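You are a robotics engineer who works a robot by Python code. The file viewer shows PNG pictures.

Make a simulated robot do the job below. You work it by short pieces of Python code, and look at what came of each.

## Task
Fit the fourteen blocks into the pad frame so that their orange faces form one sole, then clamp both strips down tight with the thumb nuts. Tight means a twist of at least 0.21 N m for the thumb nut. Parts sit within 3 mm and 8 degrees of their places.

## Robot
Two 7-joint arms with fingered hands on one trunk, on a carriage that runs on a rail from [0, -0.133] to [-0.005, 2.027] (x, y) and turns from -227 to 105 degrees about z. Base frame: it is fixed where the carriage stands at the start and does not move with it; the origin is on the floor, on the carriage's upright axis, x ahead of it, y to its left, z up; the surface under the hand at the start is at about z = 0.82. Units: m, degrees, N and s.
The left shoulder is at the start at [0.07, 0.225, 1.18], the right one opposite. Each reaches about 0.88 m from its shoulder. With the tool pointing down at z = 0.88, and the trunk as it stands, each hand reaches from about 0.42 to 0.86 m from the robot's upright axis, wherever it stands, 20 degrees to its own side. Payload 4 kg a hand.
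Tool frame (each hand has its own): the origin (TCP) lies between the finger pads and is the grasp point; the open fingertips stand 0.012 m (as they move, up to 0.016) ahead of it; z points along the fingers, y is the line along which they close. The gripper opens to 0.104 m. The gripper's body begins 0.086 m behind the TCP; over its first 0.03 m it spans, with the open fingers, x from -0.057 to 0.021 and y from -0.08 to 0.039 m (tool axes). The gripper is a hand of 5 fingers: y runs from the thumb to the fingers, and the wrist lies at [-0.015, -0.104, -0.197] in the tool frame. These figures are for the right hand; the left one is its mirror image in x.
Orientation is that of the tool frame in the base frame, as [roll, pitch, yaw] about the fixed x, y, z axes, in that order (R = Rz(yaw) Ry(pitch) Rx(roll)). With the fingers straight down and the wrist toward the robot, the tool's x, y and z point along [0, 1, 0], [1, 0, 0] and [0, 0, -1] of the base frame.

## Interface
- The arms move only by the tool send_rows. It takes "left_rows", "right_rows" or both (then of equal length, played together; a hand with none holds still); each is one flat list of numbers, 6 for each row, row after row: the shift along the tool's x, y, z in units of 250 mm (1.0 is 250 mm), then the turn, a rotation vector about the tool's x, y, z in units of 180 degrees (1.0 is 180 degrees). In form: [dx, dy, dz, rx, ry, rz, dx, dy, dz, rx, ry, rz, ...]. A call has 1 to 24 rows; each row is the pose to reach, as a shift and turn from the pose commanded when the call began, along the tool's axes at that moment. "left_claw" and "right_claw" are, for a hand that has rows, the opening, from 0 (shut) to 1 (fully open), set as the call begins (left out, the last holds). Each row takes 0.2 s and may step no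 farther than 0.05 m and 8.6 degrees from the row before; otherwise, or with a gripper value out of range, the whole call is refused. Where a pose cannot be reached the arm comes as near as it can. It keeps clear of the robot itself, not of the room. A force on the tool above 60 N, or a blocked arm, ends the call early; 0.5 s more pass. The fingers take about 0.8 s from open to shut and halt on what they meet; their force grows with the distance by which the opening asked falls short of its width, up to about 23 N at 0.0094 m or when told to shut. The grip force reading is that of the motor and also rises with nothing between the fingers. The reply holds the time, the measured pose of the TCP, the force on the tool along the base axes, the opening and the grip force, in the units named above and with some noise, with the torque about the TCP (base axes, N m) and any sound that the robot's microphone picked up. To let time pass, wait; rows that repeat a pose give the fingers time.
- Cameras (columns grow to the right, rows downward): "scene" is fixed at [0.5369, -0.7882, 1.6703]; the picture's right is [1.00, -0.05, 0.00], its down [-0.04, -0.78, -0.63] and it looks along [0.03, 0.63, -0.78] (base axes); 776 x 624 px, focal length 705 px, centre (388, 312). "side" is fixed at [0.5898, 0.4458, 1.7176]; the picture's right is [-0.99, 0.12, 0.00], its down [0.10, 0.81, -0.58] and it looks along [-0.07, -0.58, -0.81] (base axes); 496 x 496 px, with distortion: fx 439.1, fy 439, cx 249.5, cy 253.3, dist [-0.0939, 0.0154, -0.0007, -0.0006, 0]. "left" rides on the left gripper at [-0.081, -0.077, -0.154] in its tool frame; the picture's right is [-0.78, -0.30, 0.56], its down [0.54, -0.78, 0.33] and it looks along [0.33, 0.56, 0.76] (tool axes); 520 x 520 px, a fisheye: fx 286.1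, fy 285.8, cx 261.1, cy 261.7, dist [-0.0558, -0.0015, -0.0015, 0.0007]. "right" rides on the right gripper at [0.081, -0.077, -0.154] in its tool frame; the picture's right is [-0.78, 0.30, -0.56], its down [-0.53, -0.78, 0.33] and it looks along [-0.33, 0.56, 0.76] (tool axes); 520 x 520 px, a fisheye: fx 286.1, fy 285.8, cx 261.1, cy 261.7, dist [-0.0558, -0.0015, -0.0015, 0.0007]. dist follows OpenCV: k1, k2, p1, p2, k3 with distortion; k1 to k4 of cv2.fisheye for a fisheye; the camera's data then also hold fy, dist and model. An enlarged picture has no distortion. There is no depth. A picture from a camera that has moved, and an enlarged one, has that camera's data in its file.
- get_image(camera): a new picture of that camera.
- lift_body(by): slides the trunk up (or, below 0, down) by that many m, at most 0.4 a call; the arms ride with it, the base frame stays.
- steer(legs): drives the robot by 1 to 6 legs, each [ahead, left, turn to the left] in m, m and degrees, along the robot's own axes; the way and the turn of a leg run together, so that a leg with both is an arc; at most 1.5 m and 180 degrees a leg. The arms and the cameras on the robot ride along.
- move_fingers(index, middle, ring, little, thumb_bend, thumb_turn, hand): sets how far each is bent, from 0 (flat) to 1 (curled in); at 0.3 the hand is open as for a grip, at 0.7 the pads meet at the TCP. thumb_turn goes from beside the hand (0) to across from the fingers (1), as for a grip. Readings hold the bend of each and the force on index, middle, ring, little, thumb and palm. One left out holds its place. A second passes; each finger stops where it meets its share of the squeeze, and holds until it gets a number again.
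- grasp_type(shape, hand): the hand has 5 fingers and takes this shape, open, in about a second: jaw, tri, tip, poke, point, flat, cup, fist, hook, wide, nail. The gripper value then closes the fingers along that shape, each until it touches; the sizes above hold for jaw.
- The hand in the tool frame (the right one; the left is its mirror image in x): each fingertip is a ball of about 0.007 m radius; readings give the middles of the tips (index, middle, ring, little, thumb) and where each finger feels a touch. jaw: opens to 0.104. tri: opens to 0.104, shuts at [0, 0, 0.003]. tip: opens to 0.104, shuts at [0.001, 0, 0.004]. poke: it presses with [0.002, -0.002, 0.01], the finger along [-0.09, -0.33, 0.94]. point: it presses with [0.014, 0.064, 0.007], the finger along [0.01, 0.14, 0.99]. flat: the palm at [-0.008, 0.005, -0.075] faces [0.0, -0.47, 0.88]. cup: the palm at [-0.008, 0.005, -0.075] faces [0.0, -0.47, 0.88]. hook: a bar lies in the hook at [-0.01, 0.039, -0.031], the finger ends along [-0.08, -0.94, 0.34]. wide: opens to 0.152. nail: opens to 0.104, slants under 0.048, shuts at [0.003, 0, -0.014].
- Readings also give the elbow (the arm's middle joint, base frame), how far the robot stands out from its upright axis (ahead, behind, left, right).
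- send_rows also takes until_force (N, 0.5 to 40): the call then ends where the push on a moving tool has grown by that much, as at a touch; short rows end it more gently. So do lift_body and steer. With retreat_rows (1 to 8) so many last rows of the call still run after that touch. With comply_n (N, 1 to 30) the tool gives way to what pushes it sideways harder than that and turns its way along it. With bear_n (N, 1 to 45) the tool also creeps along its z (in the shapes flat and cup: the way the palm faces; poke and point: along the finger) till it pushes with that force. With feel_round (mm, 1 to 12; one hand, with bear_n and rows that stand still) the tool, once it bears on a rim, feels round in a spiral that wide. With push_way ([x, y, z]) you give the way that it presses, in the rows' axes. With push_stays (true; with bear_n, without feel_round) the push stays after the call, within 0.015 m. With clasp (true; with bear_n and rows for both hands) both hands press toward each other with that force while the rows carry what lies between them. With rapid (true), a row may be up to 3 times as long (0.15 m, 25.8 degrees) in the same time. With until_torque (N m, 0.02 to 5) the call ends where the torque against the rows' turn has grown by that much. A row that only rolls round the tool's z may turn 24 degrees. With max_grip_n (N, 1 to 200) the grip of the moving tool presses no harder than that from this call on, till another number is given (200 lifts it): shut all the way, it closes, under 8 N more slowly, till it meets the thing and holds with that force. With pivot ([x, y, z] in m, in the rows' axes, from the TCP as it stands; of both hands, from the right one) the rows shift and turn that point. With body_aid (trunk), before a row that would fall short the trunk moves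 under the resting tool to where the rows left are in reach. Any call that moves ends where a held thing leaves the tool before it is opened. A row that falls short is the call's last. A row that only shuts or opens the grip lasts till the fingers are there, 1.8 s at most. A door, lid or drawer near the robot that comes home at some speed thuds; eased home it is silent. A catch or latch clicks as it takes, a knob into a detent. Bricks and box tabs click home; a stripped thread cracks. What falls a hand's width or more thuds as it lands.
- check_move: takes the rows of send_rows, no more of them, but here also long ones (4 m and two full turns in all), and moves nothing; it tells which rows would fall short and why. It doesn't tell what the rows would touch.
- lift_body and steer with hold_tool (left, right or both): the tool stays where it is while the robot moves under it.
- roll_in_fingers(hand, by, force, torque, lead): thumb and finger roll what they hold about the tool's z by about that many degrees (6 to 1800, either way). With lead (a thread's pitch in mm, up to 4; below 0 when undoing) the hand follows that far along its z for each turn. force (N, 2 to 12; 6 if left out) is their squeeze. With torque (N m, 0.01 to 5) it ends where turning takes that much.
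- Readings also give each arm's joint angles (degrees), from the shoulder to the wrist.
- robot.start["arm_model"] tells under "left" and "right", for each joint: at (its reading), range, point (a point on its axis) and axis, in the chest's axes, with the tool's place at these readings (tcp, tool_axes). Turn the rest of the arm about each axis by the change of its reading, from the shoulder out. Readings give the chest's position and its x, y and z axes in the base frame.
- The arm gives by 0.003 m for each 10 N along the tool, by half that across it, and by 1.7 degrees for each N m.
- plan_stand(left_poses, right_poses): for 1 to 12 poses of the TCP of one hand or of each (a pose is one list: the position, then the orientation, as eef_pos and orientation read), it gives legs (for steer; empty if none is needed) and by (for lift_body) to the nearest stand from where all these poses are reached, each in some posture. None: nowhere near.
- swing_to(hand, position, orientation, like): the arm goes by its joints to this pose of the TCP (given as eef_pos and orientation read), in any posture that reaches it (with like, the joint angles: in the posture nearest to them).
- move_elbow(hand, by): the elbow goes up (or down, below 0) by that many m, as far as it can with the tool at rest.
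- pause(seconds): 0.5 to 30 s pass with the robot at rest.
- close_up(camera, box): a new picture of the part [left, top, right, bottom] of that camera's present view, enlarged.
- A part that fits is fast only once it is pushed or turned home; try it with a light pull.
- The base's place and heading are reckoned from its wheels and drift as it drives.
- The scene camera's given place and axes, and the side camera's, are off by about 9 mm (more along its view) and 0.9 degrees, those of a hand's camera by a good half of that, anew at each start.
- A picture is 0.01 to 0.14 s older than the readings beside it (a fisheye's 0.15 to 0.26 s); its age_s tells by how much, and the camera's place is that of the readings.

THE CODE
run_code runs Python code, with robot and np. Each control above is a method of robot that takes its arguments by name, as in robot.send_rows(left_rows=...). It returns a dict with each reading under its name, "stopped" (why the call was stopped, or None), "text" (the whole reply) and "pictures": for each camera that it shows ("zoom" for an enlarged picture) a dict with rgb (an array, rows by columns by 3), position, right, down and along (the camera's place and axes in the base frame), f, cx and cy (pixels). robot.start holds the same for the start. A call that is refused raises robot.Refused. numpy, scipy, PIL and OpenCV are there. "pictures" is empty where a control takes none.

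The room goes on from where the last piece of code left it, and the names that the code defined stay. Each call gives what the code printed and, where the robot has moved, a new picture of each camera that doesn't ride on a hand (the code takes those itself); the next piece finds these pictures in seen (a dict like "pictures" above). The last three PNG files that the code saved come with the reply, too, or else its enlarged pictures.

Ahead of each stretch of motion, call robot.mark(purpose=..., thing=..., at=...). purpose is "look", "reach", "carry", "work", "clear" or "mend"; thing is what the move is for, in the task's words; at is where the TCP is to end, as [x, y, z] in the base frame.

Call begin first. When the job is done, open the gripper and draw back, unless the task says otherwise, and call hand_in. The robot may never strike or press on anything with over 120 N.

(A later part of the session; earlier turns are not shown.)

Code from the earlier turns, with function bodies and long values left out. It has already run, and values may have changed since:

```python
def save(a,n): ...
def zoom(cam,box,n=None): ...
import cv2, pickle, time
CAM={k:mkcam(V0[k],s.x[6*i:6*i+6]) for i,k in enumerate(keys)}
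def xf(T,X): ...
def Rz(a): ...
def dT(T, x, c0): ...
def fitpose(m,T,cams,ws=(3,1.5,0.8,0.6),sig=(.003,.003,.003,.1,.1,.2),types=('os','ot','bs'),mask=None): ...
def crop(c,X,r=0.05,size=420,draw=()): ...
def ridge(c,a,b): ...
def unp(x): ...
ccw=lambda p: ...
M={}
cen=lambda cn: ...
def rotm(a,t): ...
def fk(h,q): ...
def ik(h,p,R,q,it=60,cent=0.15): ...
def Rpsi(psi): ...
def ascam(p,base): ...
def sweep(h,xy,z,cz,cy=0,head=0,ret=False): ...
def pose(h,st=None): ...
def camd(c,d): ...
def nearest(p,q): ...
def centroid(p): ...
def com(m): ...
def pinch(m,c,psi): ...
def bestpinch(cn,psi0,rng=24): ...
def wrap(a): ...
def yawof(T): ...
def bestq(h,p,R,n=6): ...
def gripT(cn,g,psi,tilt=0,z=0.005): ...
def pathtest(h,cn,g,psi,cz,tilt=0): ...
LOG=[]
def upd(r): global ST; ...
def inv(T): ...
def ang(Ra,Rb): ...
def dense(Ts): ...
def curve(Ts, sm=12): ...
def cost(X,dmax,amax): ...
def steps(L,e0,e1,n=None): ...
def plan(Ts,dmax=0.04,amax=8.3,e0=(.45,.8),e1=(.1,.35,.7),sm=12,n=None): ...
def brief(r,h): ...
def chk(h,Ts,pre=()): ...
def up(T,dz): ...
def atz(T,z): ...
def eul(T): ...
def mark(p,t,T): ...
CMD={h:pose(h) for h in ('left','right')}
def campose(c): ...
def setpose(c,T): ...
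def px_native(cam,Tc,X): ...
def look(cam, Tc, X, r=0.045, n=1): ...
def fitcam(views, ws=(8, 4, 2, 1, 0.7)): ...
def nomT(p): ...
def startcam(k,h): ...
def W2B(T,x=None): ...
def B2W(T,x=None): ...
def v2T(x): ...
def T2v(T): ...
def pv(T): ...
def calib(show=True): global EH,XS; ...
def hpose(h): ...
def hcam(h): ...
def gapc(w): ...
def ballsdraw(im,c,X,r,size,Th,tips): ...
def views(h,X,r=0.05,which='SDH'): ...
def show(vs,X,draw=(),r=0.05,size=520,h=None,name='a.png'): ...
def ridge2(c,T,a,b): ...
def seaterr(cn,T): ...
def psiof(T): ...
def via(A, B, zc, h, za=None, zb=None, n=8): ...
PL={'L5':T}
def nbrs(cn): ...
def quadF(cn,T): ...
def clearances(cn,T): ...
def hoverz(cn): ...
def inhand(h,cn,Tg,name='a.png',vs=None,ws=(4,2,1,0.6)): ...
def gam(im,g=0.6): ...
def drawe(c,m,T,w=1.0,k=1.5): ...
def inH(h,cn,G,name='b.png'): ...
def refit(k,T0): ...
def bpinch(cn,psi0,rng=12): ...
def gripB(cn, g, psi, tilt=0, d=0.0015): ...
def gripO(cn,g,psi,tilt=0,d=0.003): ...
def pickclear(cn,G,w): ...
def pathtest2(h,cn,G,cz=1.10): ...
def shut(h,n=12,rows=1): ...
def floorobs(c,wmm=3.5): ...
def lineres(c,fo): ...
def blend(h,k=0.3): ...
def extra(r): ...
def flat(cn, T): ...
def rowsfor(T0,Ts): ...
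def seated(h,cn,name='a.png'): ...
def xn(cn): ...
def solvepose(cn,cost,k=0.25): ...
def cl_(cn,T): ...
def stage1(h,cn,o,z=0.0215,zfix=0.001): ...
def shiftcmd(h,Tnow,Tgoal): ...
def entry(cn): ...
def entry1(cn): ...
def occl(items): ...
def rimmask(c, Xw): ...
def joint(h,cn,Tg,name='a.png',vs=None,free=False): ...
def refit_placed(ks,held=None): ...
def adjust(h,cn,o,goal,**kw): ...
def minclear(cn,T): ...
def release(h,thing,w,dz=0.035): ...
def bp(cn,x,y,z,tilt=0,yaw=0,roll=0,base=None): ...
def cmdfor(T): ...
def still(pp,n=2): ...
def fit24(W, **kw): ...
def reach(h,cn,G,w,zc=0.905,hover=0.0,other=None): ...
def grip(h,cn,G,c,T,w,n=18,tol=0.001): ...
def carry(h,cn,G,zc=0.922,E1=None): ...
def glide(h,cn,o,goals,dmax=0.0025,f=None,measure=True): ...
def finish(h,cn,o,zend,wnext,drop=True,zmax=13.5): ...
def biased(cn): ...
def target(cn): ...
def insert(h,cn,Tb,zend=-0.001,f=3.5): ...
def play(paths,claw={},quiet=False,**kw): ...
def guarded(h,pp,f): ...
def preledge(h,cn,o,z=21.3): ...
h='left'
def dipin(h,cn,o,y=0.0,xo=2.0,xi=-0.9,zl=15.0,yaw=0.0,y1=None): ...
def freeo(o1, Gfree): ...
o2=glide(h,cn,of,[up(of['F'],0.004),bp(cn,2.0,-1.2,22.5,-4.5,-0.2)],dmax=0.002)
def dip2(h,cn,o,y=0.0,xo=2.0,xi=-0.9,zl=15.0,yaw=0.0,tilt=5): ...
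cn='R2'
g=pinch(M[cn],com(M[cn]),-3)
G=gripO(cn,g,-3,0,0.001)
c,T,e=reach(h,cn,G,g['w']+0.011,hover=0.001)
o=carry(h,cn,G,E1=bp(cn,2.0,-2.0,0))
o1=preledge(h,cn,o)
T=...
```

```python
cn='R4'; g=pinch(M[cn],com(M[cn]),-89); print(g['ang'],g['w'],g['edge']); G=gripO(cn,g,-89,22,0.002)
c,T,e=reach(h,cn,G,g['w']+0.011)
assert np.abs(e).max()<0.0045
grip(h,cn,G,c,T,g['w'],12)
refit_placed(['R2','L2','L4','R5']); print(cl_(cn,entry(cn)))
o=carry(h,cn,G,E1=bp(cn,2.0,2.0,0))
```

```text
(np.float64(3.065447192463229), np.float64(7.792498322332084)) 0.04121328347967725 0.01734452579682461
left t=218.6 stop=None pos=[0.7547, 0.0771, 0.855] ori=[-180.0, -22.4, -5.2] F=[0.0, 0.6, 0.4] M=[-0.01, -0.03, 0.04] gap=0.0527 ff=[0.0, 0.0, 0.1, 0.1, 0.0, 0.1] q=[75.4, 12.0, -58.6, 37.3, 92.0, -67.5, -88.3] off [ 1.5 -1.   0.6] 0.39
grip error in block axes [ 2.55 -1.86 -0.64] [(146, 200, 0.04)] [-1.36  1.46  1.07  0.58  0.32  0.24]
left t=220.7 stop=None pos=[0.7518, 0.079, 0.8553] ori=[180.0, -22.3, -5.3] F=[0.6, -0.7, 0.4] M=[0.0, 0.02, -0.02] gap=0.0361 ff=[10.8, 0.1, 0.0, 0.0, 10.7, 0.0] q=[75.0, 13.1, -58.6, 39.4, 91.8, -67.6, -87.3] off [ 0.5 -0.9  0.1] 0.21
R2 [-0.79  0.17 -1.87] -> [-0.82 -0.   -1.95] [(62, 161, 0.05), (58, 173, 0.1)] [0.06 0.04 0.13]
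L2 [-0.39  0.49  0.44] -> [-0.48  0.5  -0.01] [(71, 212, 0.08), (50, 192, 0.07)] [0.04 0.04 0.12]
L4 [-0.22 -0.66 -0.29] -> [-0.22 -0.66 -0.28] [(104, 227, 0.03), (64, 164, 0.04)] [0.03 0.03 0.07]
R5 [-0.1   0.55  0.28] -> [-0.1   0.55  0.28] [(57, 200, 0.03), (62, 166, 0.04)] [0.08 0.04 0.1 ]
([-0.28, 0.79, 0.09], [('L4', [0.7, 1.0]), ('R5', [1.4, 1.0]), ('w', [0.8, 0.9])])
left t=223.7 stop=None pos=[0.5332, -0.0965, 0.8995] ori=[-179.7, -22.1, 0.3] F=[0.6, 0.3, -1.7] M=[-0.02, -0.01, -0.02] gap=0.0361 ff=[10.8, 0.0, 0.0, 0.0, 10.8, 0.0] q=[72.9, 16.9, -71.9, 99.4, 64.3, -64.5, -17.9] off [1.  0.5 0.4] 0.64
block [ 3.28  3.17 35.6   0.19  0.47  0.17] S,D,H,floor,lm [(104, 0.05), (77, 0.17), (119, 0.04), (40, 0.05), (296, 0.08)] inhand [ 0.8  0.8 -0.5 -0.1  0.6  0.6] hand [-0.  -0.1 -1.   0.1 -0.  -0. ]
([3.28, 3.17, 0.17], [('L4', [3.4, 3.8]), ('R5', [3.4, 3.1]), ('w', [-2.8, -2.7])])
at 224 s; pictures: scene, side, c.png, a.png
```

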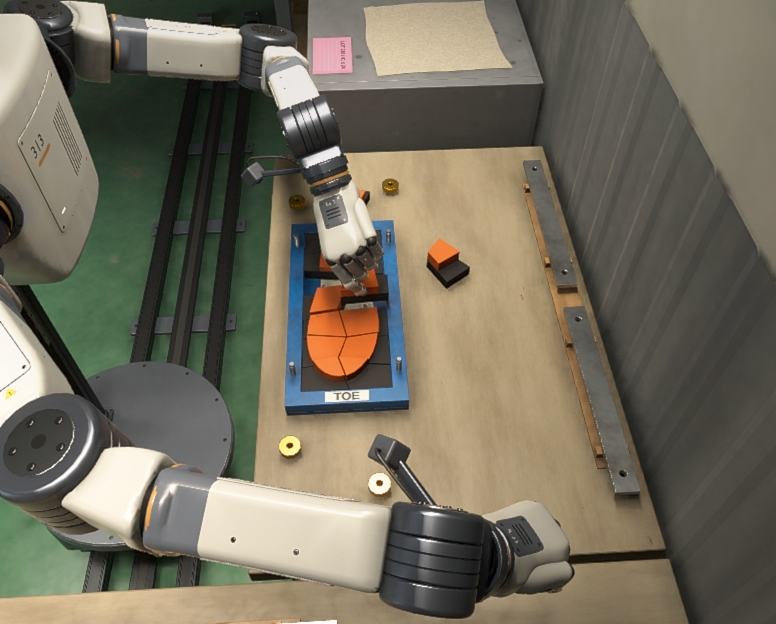

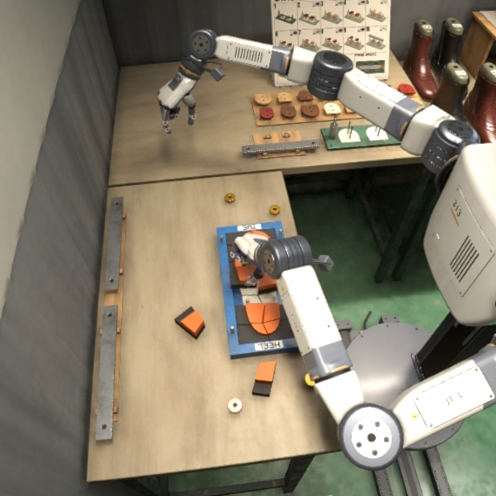

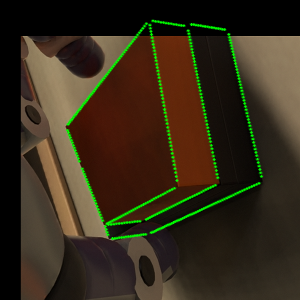

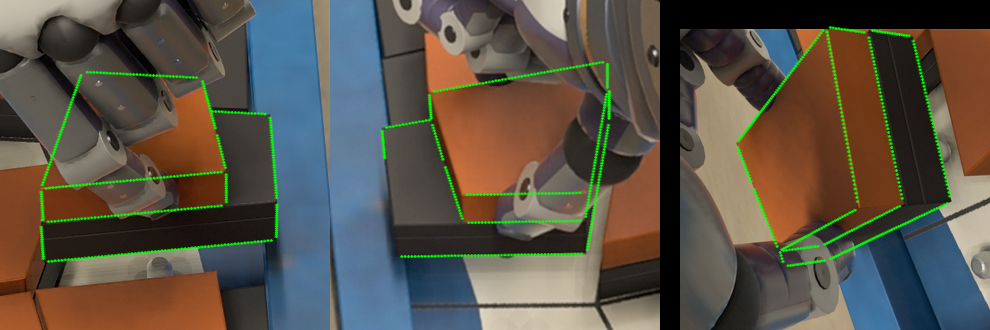

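```python
o2=glide(h,cn,o,[bp(cn,2.6,2.2,33,-1),bp(cn,2.0,1.8,22.8,-4)],dmax=0.0035,f=5); print(cl_(cn,o2['F']))
assert not o2['stopped']
o1=dip2(h,cn,o2,y=1.6,xo=1.6,xi=-1.1,yaw=0.1,tilt=4.5)
e=seaterr(cn,o1['F'])
if not o1['stopped'] and abs(e[4])<2.5 and e[2]<16.5: T=finish(h,cn,o1,0.001,0.046,zmax=10)
```

```text
left t=225.3 stop=None pos=[0.5272, -0.0975, 0.8855] ori=[-179.9, -26.2, 0.6] F=[0.1, 0.1, -0.9] M=[-0.03, -0.04, 0.0] gap=0.0361 ff=[10.8, 0.0, 0.0, 0.0, 10.7, 0.0] q=[71.1, 17.8, -73.7, 103.0, 57.4, -62.6, -15.5] off [-1.2  0.6 -0.3] 0.42
block [ 0.52  2.02 23.02  0.13 -3.62  0.06] S,D,H,floor,lm [(52, 0.05), (93, 0.1), (99, 0.06), (36, 0.09), (302, 0.11)] inhand [-0.2  0.   0.1 -0.   0.1 -0.2] hand [ 0.1 -0.1 -0.5  0.1 -0.  -0. ]
([0.52, 2.02, 0.06], [('L4', [1.2, 1.5]), ('R5', [2.6, 2.1]), ('w', [0.1, 0.1])])
left t=227.5 stop=None pos=[0.5287, -0.0974, 0.8779] ori=[180.0, -22.8, 0.5] F=[0.1, -0.5, -1.0] M=[-0.01, 0.02, -0.02] gap=0.0361 ff=[10.8, 0.1, 0.0, 0.1, 10.8, 0.0] q=[70.6, 17.5, -73.2, 100.6, 61.1, -62.5, -17.2] off [-0.3  0.8 -0.2] 0.26
block [-0.3   2.61 14.57 -0.13 -0.42 -0.02] S,D,H,floor,lm [(84, 0.05), (70, 0.1), (76, 0.13), (20, 0.29), (279, 0.1)] inhand [ 1.1  0.1 -0.9  1.  -0.9  0.6] hand [-0.9  0.5 -0.  -1.   0.5 -0.6]
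([-0.3, 2.61, -0.02], [('L4', [0.2, 0.4]), ('R5', [3.3, 2.8]), ('w', [0.8, 0.9])])
left t=229.4 stop=stopped in row 7 (left hand): the force on the tool changed by as much as was asked; the commanded pose now lies on the row's line, as far along as the tool got pos=[0.5298, -0.0999, 0.8689] ori=[-180.0, -22.3, 0.9] F=[-0.6, -0.1, -0.7] M=[0.01, -0.01, 0.01] gap=0.0361 ff=[12.1, 0.1, 0.1, 0.1, 11.4, 0.1] q=[70.8, 17.1, -74.5, 99.7, 60.9, -61.4, -16.3] off [0.5 1.5 4.4] 0.07
block bottom about 5.6 mm
block [-0.44 -0.64  4.13  0.1   0.42  0.72] S,D,H,floor,lm [(54, 0.05), (47, 0.1), (82, 0.04), (22, 0.1), (311, 0.12)] inhand [-1.4  0.5  0.9 -0.7  0.9 -0.3] hand [-0.1 -0.4 -0.6 -0.1  0.   0.1]
block [ 0.33 -0.03 -0.18  0.09 -0.59  0.13] S,D,H,floor,lm [(53, 0.05), (57, 0.1), (79, 0.05), (22, 0.08), (318, 0.11)] inhand [ 0.2 -0.1 -0.2  0.1 -0.6  0.1] hand [-0.3 -0.3 -0.3 -0.   0.   0.1]
SEATED R4
at 232 s; pictures: scene, side, b.png, a.png
```

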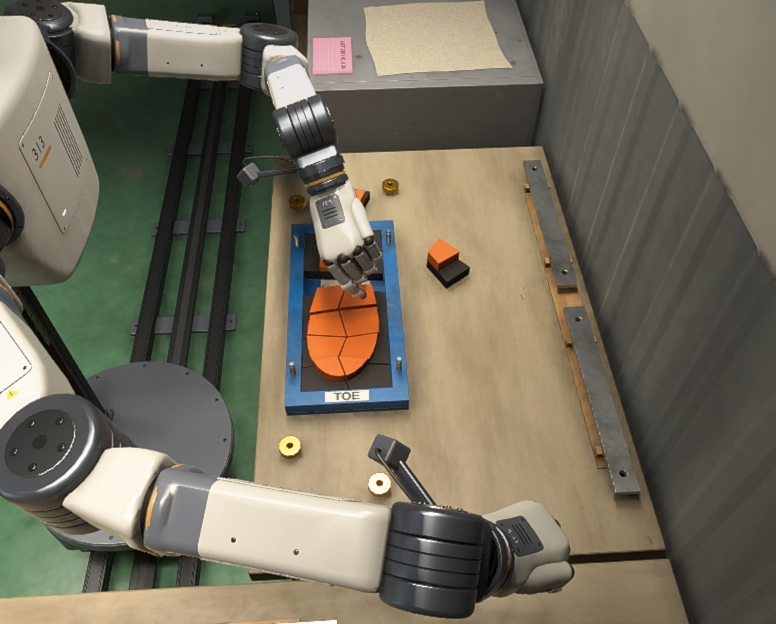

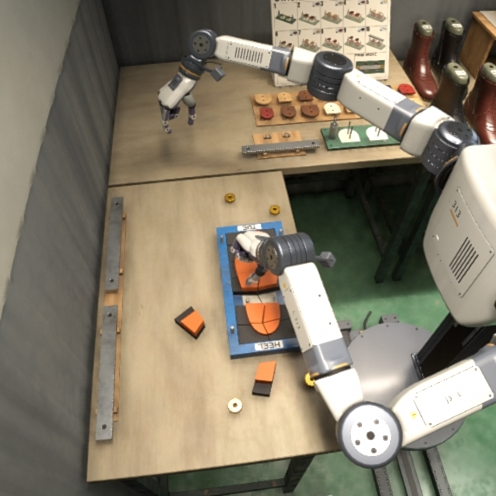

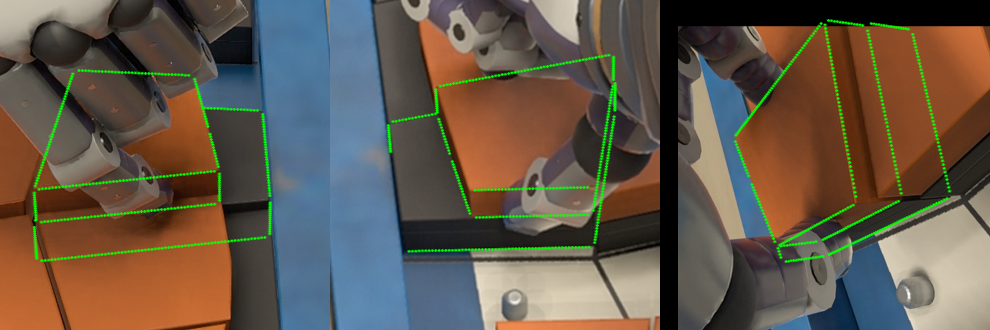

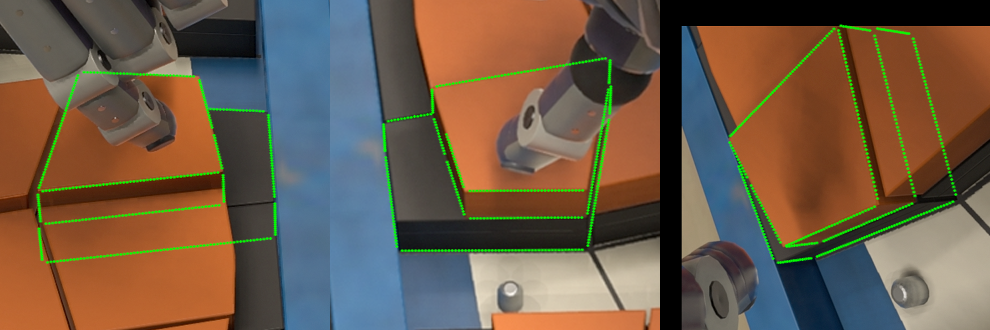

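```python
cn='R3'; g=pinch(M[cn],com(M[cn]),-95); print(g['ang'],g['w'],g['edge']); G=gripO(cn,g,-95,0,0.002); print(pickclear(cn,G,g['w']+0.012))
c,T,e=reach(h,cn,G,g['w']+0.012,zc=0.912)
assert np.abs(e).max()<0.0045
grip(h,cn,G,c,T,g['w'],12)
refit_placed(['R2','L2','L4','R4']); print(cl_(cn,entry(cn)),cl_('L3',entry('L3')))
o=carry(h,cn,G,E1=bp(cn,-0.5,1.0,0))
```

```text
(np.float64(1.6907677659051754), np.float64(0.9459860273005624)) 0.03388130874747794 0.011389839098567223
[('index', np.float64(36.8), 'frame'), ('thumb', np.float64(58.8), 'frame')]
left t=234.9 stop=None pos=[0.5246, 0.1293, 0.8565] ori=[179.8, -0.3, 69.1] F=[0.2, 0.3, 0.3] M=[0.01, -0.01, 0.0] gap=0.0448 ff=[0.0, 0.0, 0.0, 0.1, 0.0, 0.0] q=[60.5, 46.4, -62.8, 119.7, 48.3, -77.6, 45.4] off [ 0.8  0.2 -0.7] 0.4
grip error in block axes [ 1.03 -1.02 -0.66] [(165, 193, 0.03)] [-0.79 -0.58  0.25 -0.37 -0.08 -0.4 ]
left t=236.1 stop=None pos=[0.5247, 0.1292, 0.8566] ori=[179.7, -0.3, 69.1] F=[-0.5, 0.7, 0.4] M=[0.0, -0.06, 0.0] gap=0.0281 ff=[10.0, 0.0, 0.1, 0.1, 10.0, 0.0] q=[60.5, 46.4, -62.8, 119.7, 48.3, -77.6, 45.4] off [ 0.6  0.  -0.4] 0.34
R2 [-0.82 -0.   -1.95] -> [-0.83  0.02 -1.93] [(62, 161, 0.04), (58, 173, 0.09)] [0.06 0.04 0.13]
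L2 [-0.48  0.5  -0.01] -> [-0.48  0.5  -0.01] [(71, 212, 0.07), (50, 192, 0.06)] [0.03 0.04 0.11]
L4 [-0.22 -0.66 -0.28] -> [-0.25 -0.63 -0.19] [(83, 227, 0.02), (45, 164, 0.06)] [0.03 0.04 0.08]
R4 [ 0.06 -0.07  0.13] -> [ 0.09 -0.08  0.09] [(65, 193, 0.02), (45, 183, 0.08)] [0.05 0.03 0.12]
([-0.96, -0.09, -0.71], [('R4', [1.0, 0.3]), ('w', [1.8, 1.3]), ('R2', [0.3, 2.0])]) ([0.78, -0.08, -0.06], [('w', [1.5, 1.5]), ('L4', [1.3, 1.5]), ('L2', [1.4, 1.4])])
left t=239.4 stop=None pos=[0.5335, -0.0601, 0.9047] ori=[179.9, -0.1, -4.7] F=[0.5, -0.6, -0.8] M=[0.0, -0.02, 0.01] gap=0.0251 ff=[11.7, 0.0, 0.0, 0.0, 11.6, 0.0] q=[71.5, 15.3, -61.9, 83.6, 89.0, -78.5, -33.1] off [ 0.9 -1.4  1.4] 0.23
block [-1.27  1.81 39.01  0.06 -0.37  0.37] S,D,H,floor,lm [(95, 0.05), (3, 0.39), (108, 0.03), (0, 0), (213, 0.07)] inhand [-0.8  1.3  0.1 -0.2 -0.3  0. ] hand [-0.7  0.4  0.6  0.3  0.   0.2]
([-1.27, 1.81, 0.37], [('R4', [2.4, 2.8]), ('w', [1.6, 1.9]), ('R2', [-2.1, 0.8])])
at 239 s; pictures: scene, side, c.png, a.png
```

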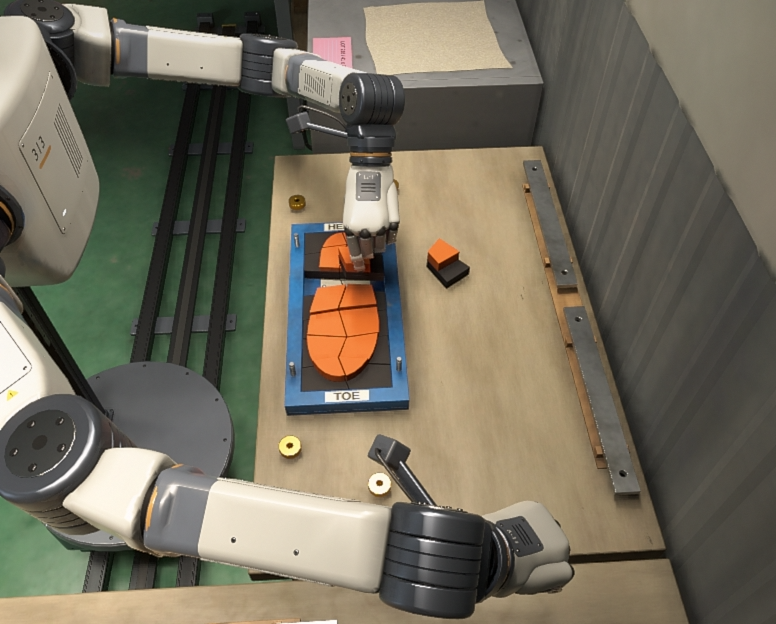

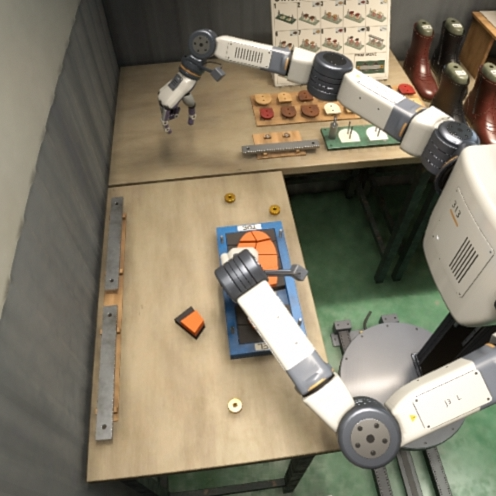

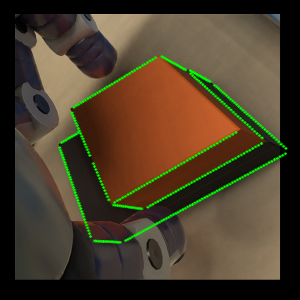

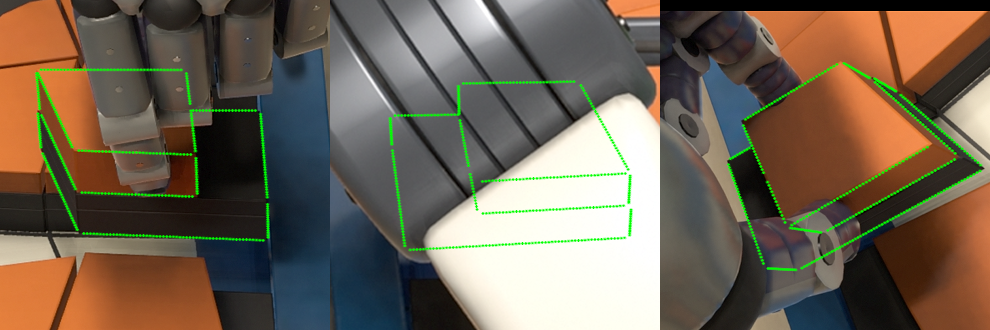

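```python
o2=glide(h,cn,o,[bp(cn,-1,1.6,36,yaw=-0.6),bp(cn,-1,1.2,30.5,yaw=-0.6),bp(cn,-1,0,30,yaw=-0.6)],dmax=0.003,f=5); print(cl_(cn,o2['F']))
assert not o2['stopped']
o3=glide(h,cn,o2,[bp(cn,-1,-0.1,29.5,yaw=-0.6),bp(cn,-1,-0.1,22.5,yaw=-0.6),bp(cn,-1,3.6,22.5,yaw=0.5),bp(cn,-1,-3.2,22.5,yaw=-0.3),bp(cn,-1,0,21.5,yaw=-0.2)],dmax=0.0025,f=7)
refit_placed(['R2','R4'],(M[cn],o3['F'])); print(cl_(cn,o3['F'])); print(cl_(cn,entry(cn)))
```

```text
left t=241.1 stop=None pos=[0.5335, -0.0613, 0.8943] ori=[179.8, 0.6, -5.6] F=[0.5, -0.6, -1.4] M=[0.0, 0.0, 0.01] gap=0.0251 ff=[11.6, 0.0, 0.1, 0.1, 11.7, 0.0] q=[71.4, 15.1, -63.2, 82.4, 90.0, -77.7, -34.8] off [ 0.1 -0.4 -0.4] 0.34
block [-1.55 -0.29 29.05 -0.21  0.17 -0.58] S,D,H,floor,lm [(97, 0.05), (5, 0.73), (109, 0.04), (0, 0), (205, 0.05)] inhand [ 0.  -0.   0.1  0.  -0.   0. ] hand [-0.9 -0.   0.2  0.   0.   0.1]
([-1.55, -0.29, -0.58], [('R4', [0.7, 0.1]), ('w', [2.3, 1.9]), ('R2', [0.5, 2.3])])
left t=243.8 stop=None pos=[0.5339, -0.0613, 0.888] ori=[-179.8, 0.1, -5.4] F=[-0.7, -0.4, -0.4] M=[-0.01, 0.0, 0.01] gap=0.025 ff=[11.7, 0.0, 0.1, 0.1, 11.7, 0.0] q=[70.9, 15.1, -63.5, 82.5, 89.0, -77.3, -34.8] off [ 0.  -0.4  1. ] 0.22
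block [ 0.02  0.03 22.16  0.22 -0.41 -0.74] S,D,H,floor,lm [(81, 0.04), (5, 0.74), (97, 0.06), (0, 0), (198, 0.09)] inhand [ 0.2 -0.1 -0.1  0.1 -0.2 -0.3] hand [-0.3  0.1  0.2  0.   0.1  0. ]
R2 [-0.83  0.02 -1.93] -> [-0.83  0.02 -1.93] [None, None] [1.   1.   0.86]
R4 [ 0.09 -0.08  0.09] -> [ 0.08 -0.56 -0.25] [(64, 193, 0.07), None] [0.05 0.06 0.16]
([0.02, 0.03, -0.74], [('R4', [1.6, 1.2]), ('w', [0.8, 0.3]), ('R2', [0.1, 1.7])])
([-1.0, -0.32, -0.83], [('R4', [1.1, 0.7]), ('w', [1.8, 1.3]), ('R2', [0.6, 2.1])])
at 244 s; pictures: scene, side, a.png
```

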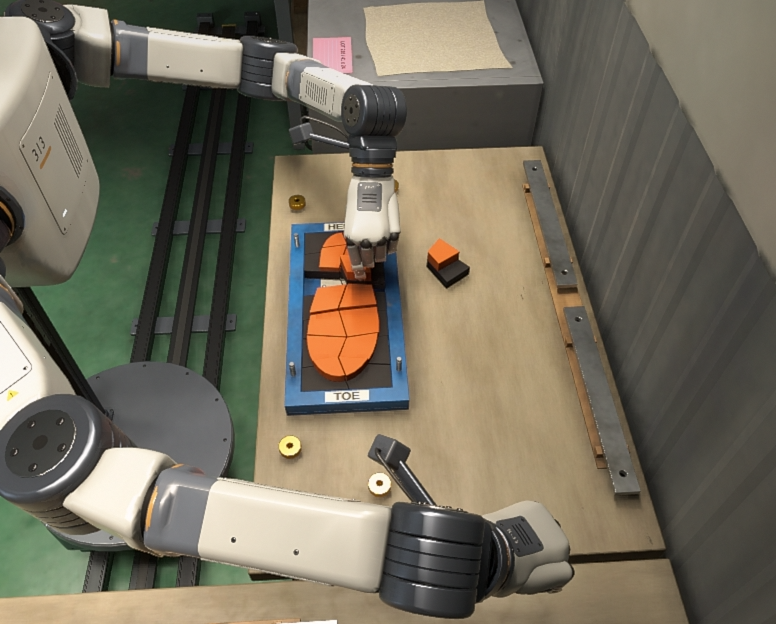

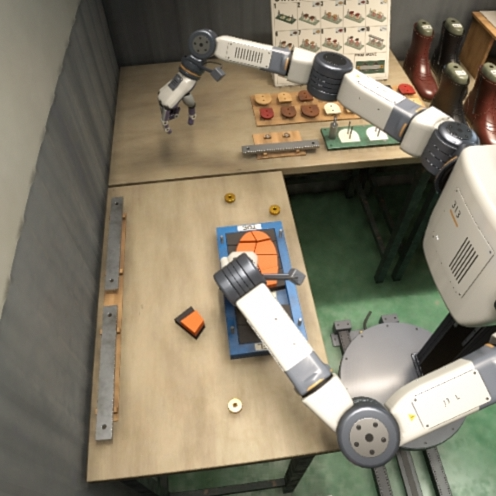

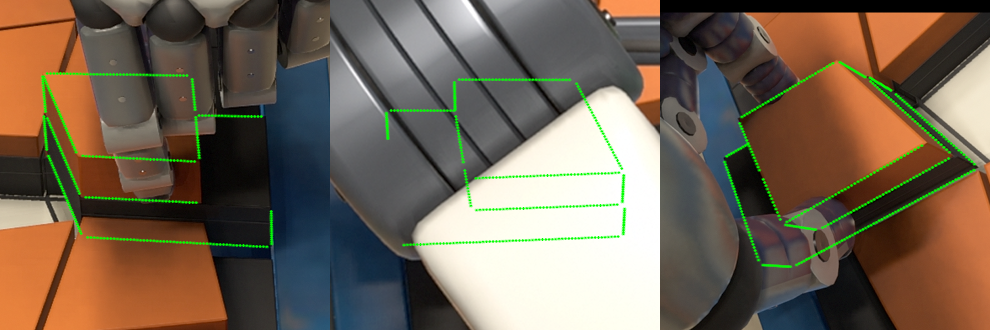

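```python
def refitH(k,o,cn):
    c=look(h,o['Tc'],xf(PL[k],cen(k)),0.05); it=[(M[j],PL[j],0.0003) for j in nbrs(k) if j in PL]+[(M[cn],o['F'],0.001)]
    T,inf=fitpose(M[k],PL[k],[c],(1.5,1,0.6),sig=(.001,.001,.00001,.00001,.00001,.02),types=('os','ot'),mask=occl(it))
    print(k,seaterr(k,PL[k])[[0,1,5]],'->',seaterr(k,T)[[0,1,5]],inf['info'],np.round(inf['sd'][[0,1,5]]*[1000,1000,57],2)); PL[k]=T
refitH('R2',o3,cn); print(cl_(cn,entry(cn)))
T=finish(h,cn,o3,0.003,0.052,zmax=11)
```

```text
R2 [-0.83  0.02 -1.93] -> [-0.68  0.76 -0.87] [(68, 190, 0.04)] [0.04 0.06 0.13]
([-0.97, 0.14, -0.34], [('R4', [1.4, 1.4]), ('w', [1.6, 1.4]), ('R2', [1.2, 2.1])])
left t=246.3 stop=stopped in row 10 (left hand): the force on the tool changed by as much as was asked; the commanded pose now lies on the row's line, as far along as the tool got pos=[0.5333, -0.0602, 0.8746] ori=[179.7, 0.5, -5.0] F=[0.7, 0.2, 0.0] M=[-0.06, 0.01, 0.02] gap=0.0254 ff=[13.0, 0.1, 0.0, 0.0, 11.9, 0.1] q=[69.2, 15.4, -63.6, 82.4, 88.4, -76.1, -35.4] off [-0.6  0.7  6.5] 0.25
block bottom about 8.8 mm
block [-0.69  0.73  8.25  0.02  0.14  0.27] S,D,H,floor,lm [(77, 0.05), (1, 0.57), (80, 0.04), (0, 0), (184, 0.07)] inhand [-0.2  0.3  0.2  0.2  0.1  0.4] hand [-0.2  0.2  1.3 -0.   0.   0.1]
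block [-0.93  0.05 -0.7   0.4   0.37  0.06] S,D,H,floor,lm [(62, 0.03), (0, 0), (61, 0.06), (0, 0), (192, 0.06)] inhand [-0.8 -0.1 -0.7  0.4  0.4  0.1] hand [-0.7  0.2 -1.4  0.   0.   0.1]
SEATED R3
at 249 s; pictures: scene, side, b.png, a.png
```

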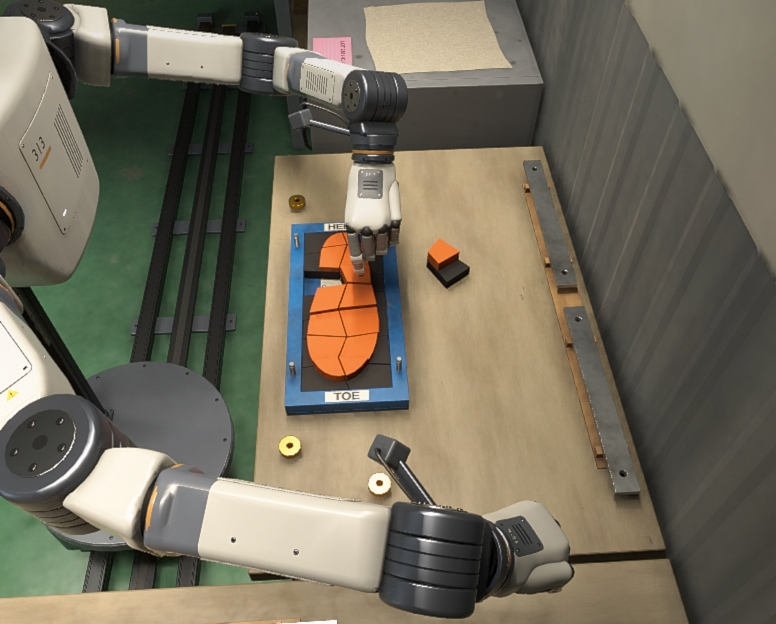

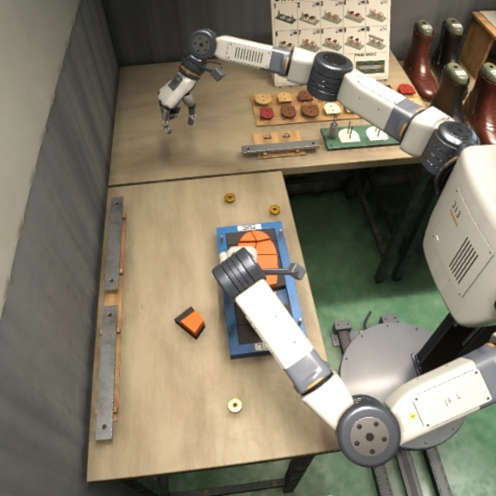

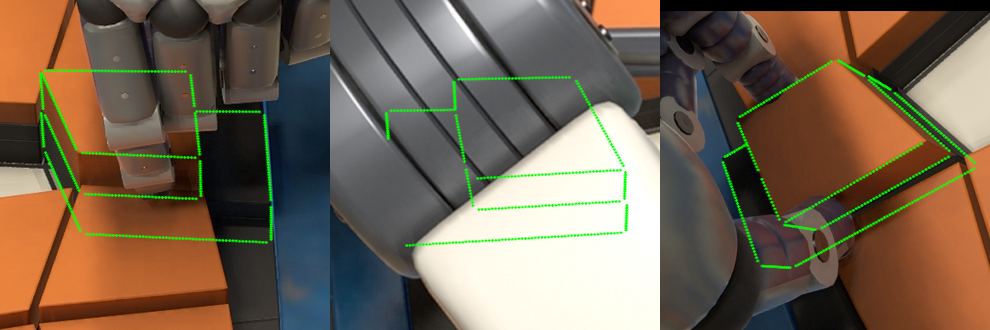

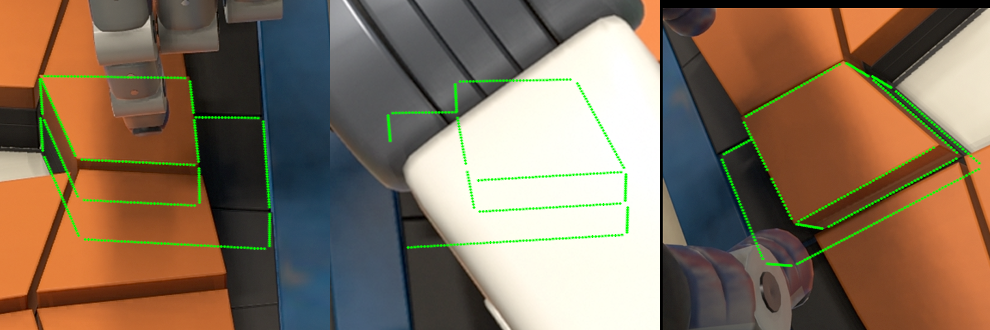

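```python
cn='L3'
for ps in (-174,-171,-168): g=pinch(M[cn],com(M[cn]),ps); print(ps,np.round(g['ang'],1),g['w'],g['edge'])
g=pinch(M[cn],com(M[cn]),-170); G=gripO(cn,g,-170,0,0.0018); print(pathtest2(h,cn,G))
c,T,e=reach(h,cn,G,g['w']+0.012,zc=0.912)
assert np.abs(e).max()<0.0045
grip(h,cn,G,c,T,g['w'],12)
refit_placed(['L2','L4','R3']); print(cl_(cn,entry(cn)))
o=carry(h,cn,G,E1=bp(cn,-3.5,0.3,0))
```

```text
-174 [ 7.9 11.1] 0.036673832114575367 0.017530001606469777
-171 [10.9  8.1] 0.03652332237383541 0.01573294346178598
-168 [13.9  5.1] 0.036499756769754366 0.013963533221918888
pick -44 margins 40/12/15 el 74
left t=251.1 stop=None pos=[0.6607, -0.0124, 0.8608] ori=[179.9, 0.2, 46.3] F=[0.4, 0.5, 0.4] M=[0.03, 0.01, -0.02] gap=0.0478 ff=[0.0, 0.1, 0.0, 0.0, 0.0, 0.0] q=[71.1, 16.7, -65.9, 74.4, 62.3, -65.2, 8.3] off [-0.8  0.   2.9] 0.28
grip error in block axes [-0.61  0.89  2.8 ] [(161, 203, 0.03)] [-0.14  1.05 -0.93  0.18 -0.02  0.39]
left t=253.2 stop=None pos=[0.6619, -0.012, 0.8598] ori=[179.8, 0.2, 46.3] F=[0.0, -0.9, 0.1] M=[-0.05, 0.03, 0.02] gap=0.0313 ff=[10.4, 0.0, 0.1, 0.1, 10.5, 0.1] q=[70.8, 16.7, -65.9, 74.1, 62.2, -64.8, 8.1] off [ 0.3 -0.6  3.8] 0.25
L2 [-0.48  0.5  -0.01] -> [-0.49  0.5   0.02] [(71, 212, 0.07), (47, 192, 0.06)] [0.04 0.04 0.12]
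L4 [-0.25 -0.63 -0.19] -> [-0.25 -0.63 -0.16] [(83, 227, 0.02), (39, 164, 0.04)] [0.03 0.04 0.09]
R3 [-0.74 -0.15  0.06] -> [-0.74 -0.2   0.01] [(61, 204, 0.01), (43, 164, 0.04)] [0.03 0.04 0.12]
([0.03, -0.46, -0.19], [('w', [0.7, 0.7]), ('L4', [1.1, 1.1]), ('R3', [0.8, 0.6]), ('L2', [1.9, 1.8])])
left t=258.0 stop=None pos=[0.4796, -0.0555, 0.9074] ori=[179.5, 0.0, -80.0] F=[-0.1, 0.3, -1.7] M=[0.02, 0.02, 0.03] gap=0.0309 ff=[10.1, 0.0, 0.1, 0.0, 10.4, 0.0] q=[88.9, 1.6, -86.1, 61.8, 123.3, -104.2, -104.4] off [-1.5  1.1  0.9] 0.5
block [-3.54 -0.04 41.16  0.08 -0.76  0.15] S,D,H,floor,lm [(114, 0.07), (4, 0.03), (132, 0.07), (0, 0), (126, 0.13)] inhand [ 0.7  0.   0.3 -0.9 -1.1  0.2] hand [ 0.2 -1.1 -0.4  1.   0.  -0. ]
([-3.54, -0.04, 0.15], [('w', [-3.0, -2.8]), ('L4', [1.8, 2.2]), ('R3', [3.9, 4.0]), ('L2', [1.8, 1.9])])
at 258 s; pictures: scene, side, c.png, a.png
```

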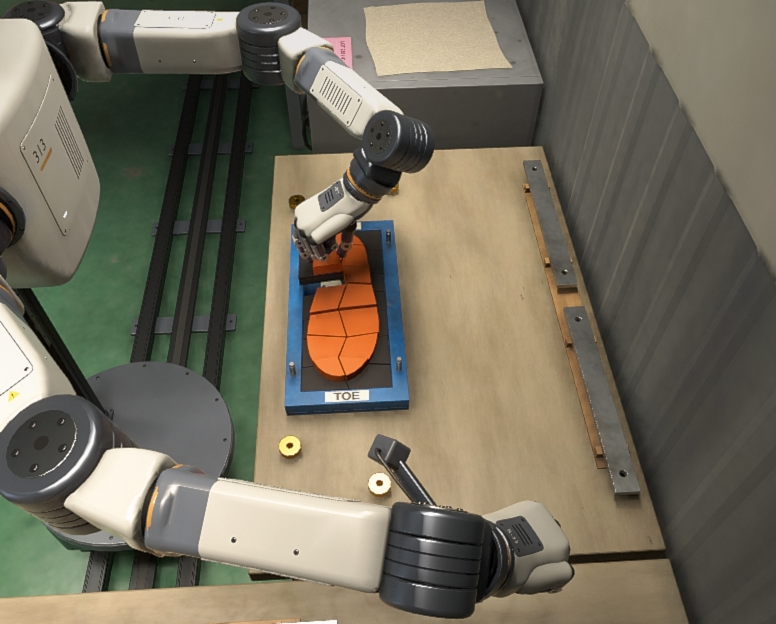

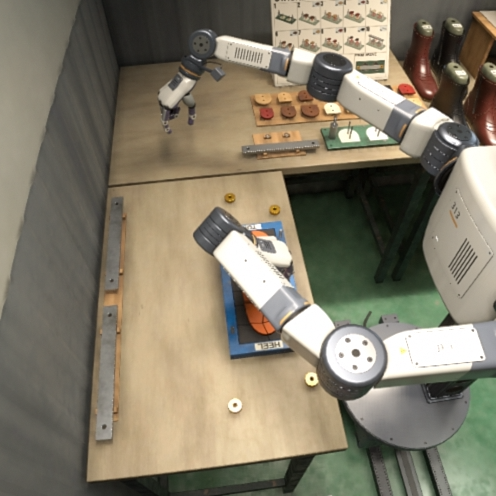

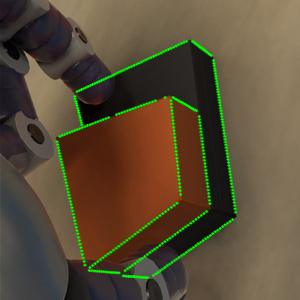

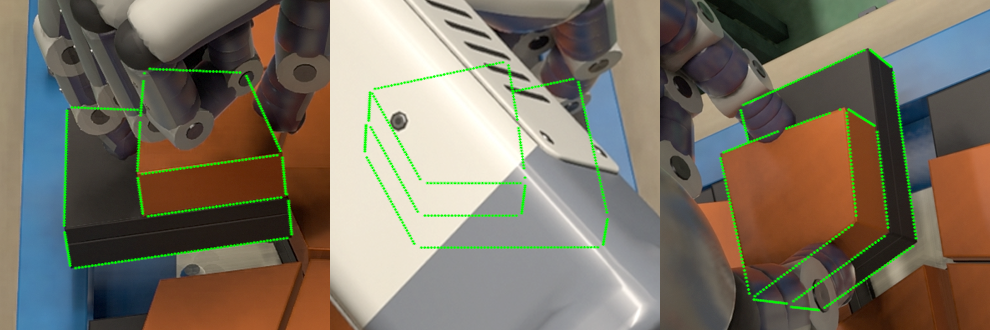

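```python
o2=glide(h,cn,o,[bp(cn,-4,0.4,38),bp(cn,-4,0.4,30.5),bp(cn,-3.5,-0.3,29.5),bp(cn,-3,-0.3,23),bp(cn,3.6,-0.3,22.5),bp(cn,0.5,-0.3,21.5)],dmax=0.003,f=7)
refit_placed(['R3'],(M[cn],o2['F'])); print(cl_(cn,o2['F'])); print(cl_(cn,entry(cn)))
```

```text
left t=261.4 stop=None pos=[0.4861, -0.057, 0.8882] ori=[179.2, 0.1, -79.9] F=[-0.3, 0.3, -0.3] M=[0.05, -0.03, -0.02] gap=0.0305 ff=[10.6, 0.0, 0.0, 0.0, 10.7, 0.1] q=[86.9, 0.7, -86.5, 59.4, 121.6, -104.1, -106.3] off [ 0.9 -0.5  1.3] 0.24
block [ 1.11 -1.12 20.87 -0.6  -0.92  0.21] S,D,H,floor,lm [(89, 0.09), (2, 0.02), (100, 0.07), (0, 0), (124, 0.1)] inhand [-0.7 -0.5 -0.9  0.3  0.2  0.1] hand [ 0.  -0.5 -0.6  0.  -0.8 -0.1]
R3 [-0.74 -0.2   0.01] -> [ 0.28 -0.63  0.41] [(33, 204, 0.03), (6, 164, 0.2)] [0.06 0.07 0.24]
([1.11, -1.12, 0.21], [('w', [1.7, 1.9]), ('L4', [0.1, 0.6]), ('R3', [0.6, 0.5]), ('L2', [2.3, 2.5])])
([0.33, -0.23, -0.08], [('w', [1.0, 1.0]), ('L4', [1.3, 1.4]), ('R3', [1.2, 0.9]), ('L2', [1.6, 1.6])])
at 261 s; pictures: scene, side, a.png
```

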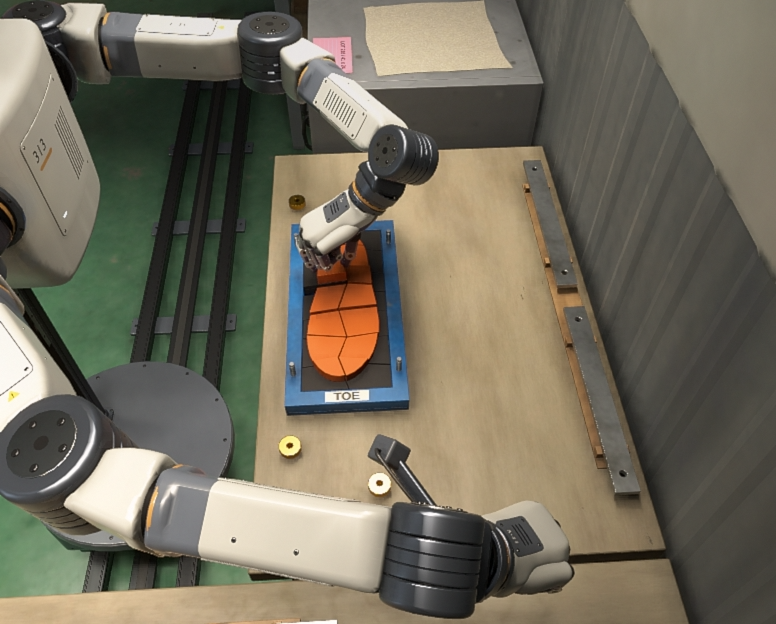

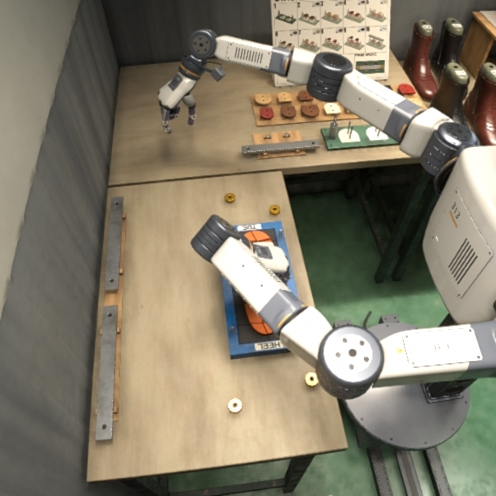

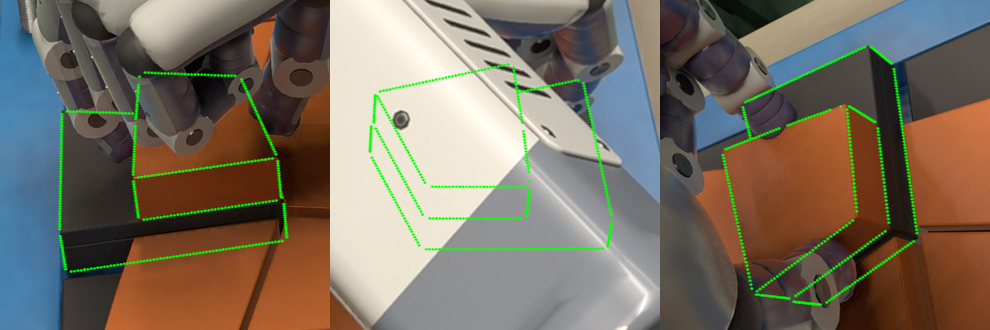

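```python
T=finish(h,cn,o2,0.006,0.046,zmax=14.5)
```

```text
left t=263.9 stop=stopped in row 9 (left hand): the force on the tool changed by as much as was asked; the commanded pose now lies on the row's line, as far along as the tool got pos=[0.4848, -0.0553, 0.8774] ori=[178.4, 0.8, -80.4] F=[1.0, -0.9, -0.1] M=[0.02, -0.06, 0.0] gap=0.0305 ff=[10.5, 0.1, 0.1, 0.1, 11.8, 0.0] q=[85.7, 0.0, -86.7, 58.0, 120.9, -104.8, -107.2] off [-0.3  0.7  5.2] 0.12
block bottom about 10.1 mm
block [-0.12  0.11 10.62 -0.09 -0.03  0.44] S,D,H,floor,lm [(66, 0.04), (3, 0.05), (81, 0.05), (0, 0), (87, 0.12)] inhand [-0.4 -0.5 -0.5 -0.5  0.   0.9] hand [ 0.7 -0.5  1.6  0.5 -0.9 -0.3]
block [-0.11 -0.31 -0.2  -0.27 -0.13  0.1 ] S,D,H,floor,lm [(39, 0.03), (0, 0), (49, 0.03), (0, 0), (127, 0.11)] inhand [-0.1 -0.2 -0.2 -0.3 -0.1  0.1] hand [ 1.1 -0.5 -1.5 -0.  -1.   0.1]
SEATED L3
at 266 s; pictures: scene, side, b.png, a.png
```

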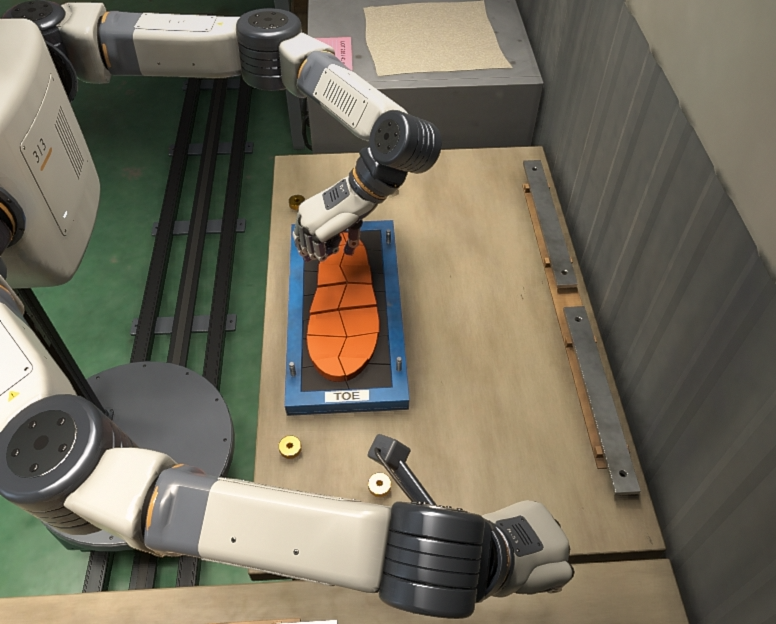

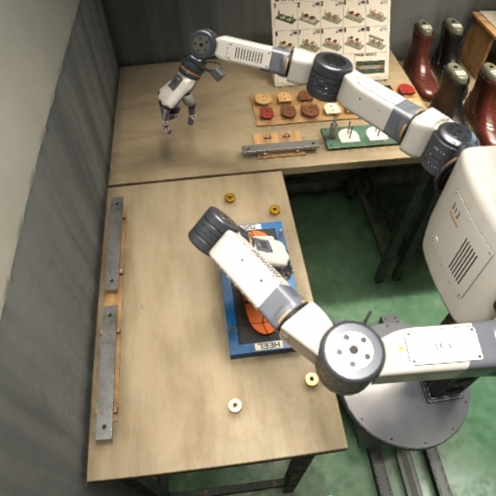

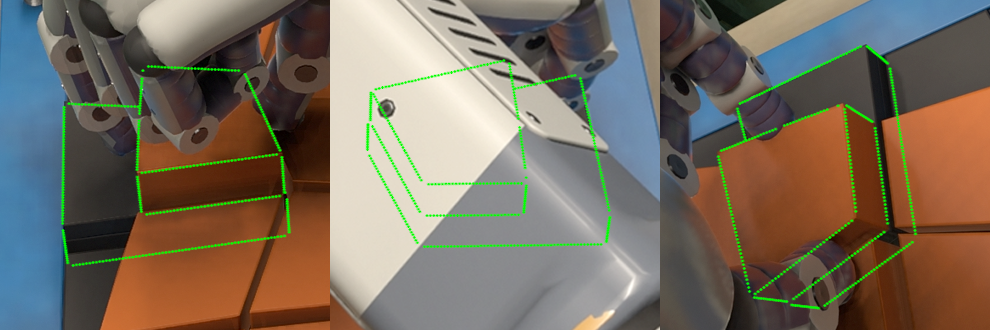

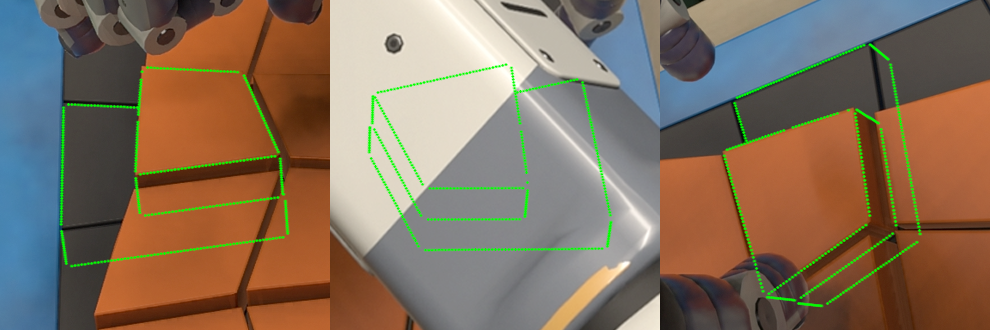

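```python
seen_=set()
for l in LOG:
    for hh in ('right','left'):
        T_=pose(hh,l); o_=pose('left' if hh=='right' else 'right',l)
        if abs(psiof(T_))<16 and T_[0,3]>o_[0,3]+0.03 and T_[2,2]<-0.99:
            k=(hh,round(psiof(T_)),round(l[hh+'_finger_gap'],3),l[hh+'_shape'])
            if k not in seen_: seen_.add(k); print(k,round(l['stands out'][0]-0.0011-T_[0,3],4),l[hh+'_fingertips'][0])
ims=[]
for X in ([0.86,-0.40,0.84],[0.86,-0.19,0.84]):
    c=look('scene',campose(CAM['S']),np.array(X),0.05,n=2); ims.append(gam(crop(c,np.array(X),0.055,520),0.7))
X=np.array([0.86,0.15,0.84]); c=look('side',campose(CAM['D']),X,0.06,n=2); ims.append(gam(crop(c,X,0.075,520),0.7))
save(np.hstack(ims),'a.png')
a=zoom('scene',[640,20,776,250]); b=zoom('side',[0,130,120,330]); save(np.hstack([gam(a['rgb'][:600],0.7),cv2.resize(gam(b['rgb'],0.7),(600,600))]),'b.png'); print(a['f'],a['cx'],a['cy'],b['f'],b['cx'],b['cy'])
```

```text
('left', 0, 0.103, 'jaw') 0.0742 [-0.0057, 0.0583, 0.0027]
('right', -9, 0.061, 'tip') 0.0561 [-0.0002, 0.0364, 0.004]
('right', -9, 0.042, 'tip') 0.0512 [0.0005, 0.0264, 0.0046]
('right', -1, 0.038, 'tip') 0.0479 [-0.0003, 0.026, 0.004]
('right', -1, 0.017, 'tip') 0.0424 [0.0012, 0.0106, 0.0032]
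('right', -1, 0.007, 'tip') 0.0421 [0.0023, 0.0043, 0.0025]
('right', -15, 0.054, 'tip') 0.0547 [-0.0003, 0.0335, 0.0034]
('right', -15, 0.039, 'tip') 0.0501 [-0.0012, 0.0253, 0.0041]
('right', -8, 0.053, 'tip') 0.0537 [0.0002, 0.0334, 0.0046]
('right', -8, 0.038, 'tip') 0.0478 [-0.0003, 0.0231, 0.0044]
('right', -15, 0.052, 'tip') 0.0542 [-0.0004, 0.032, 0.0036]
('right', -15, 0.036, 'tip') 0.0478 [0.0009, 0.0226, 0.0042]
('right', -1, 0.036, 'tip') 0.047 [0.0011, 0.0231, 0.0039]
1913.2 -276.7 792.2 1050.6 649.9 305.9
at 266 s; pictures: a.png, b.png
```

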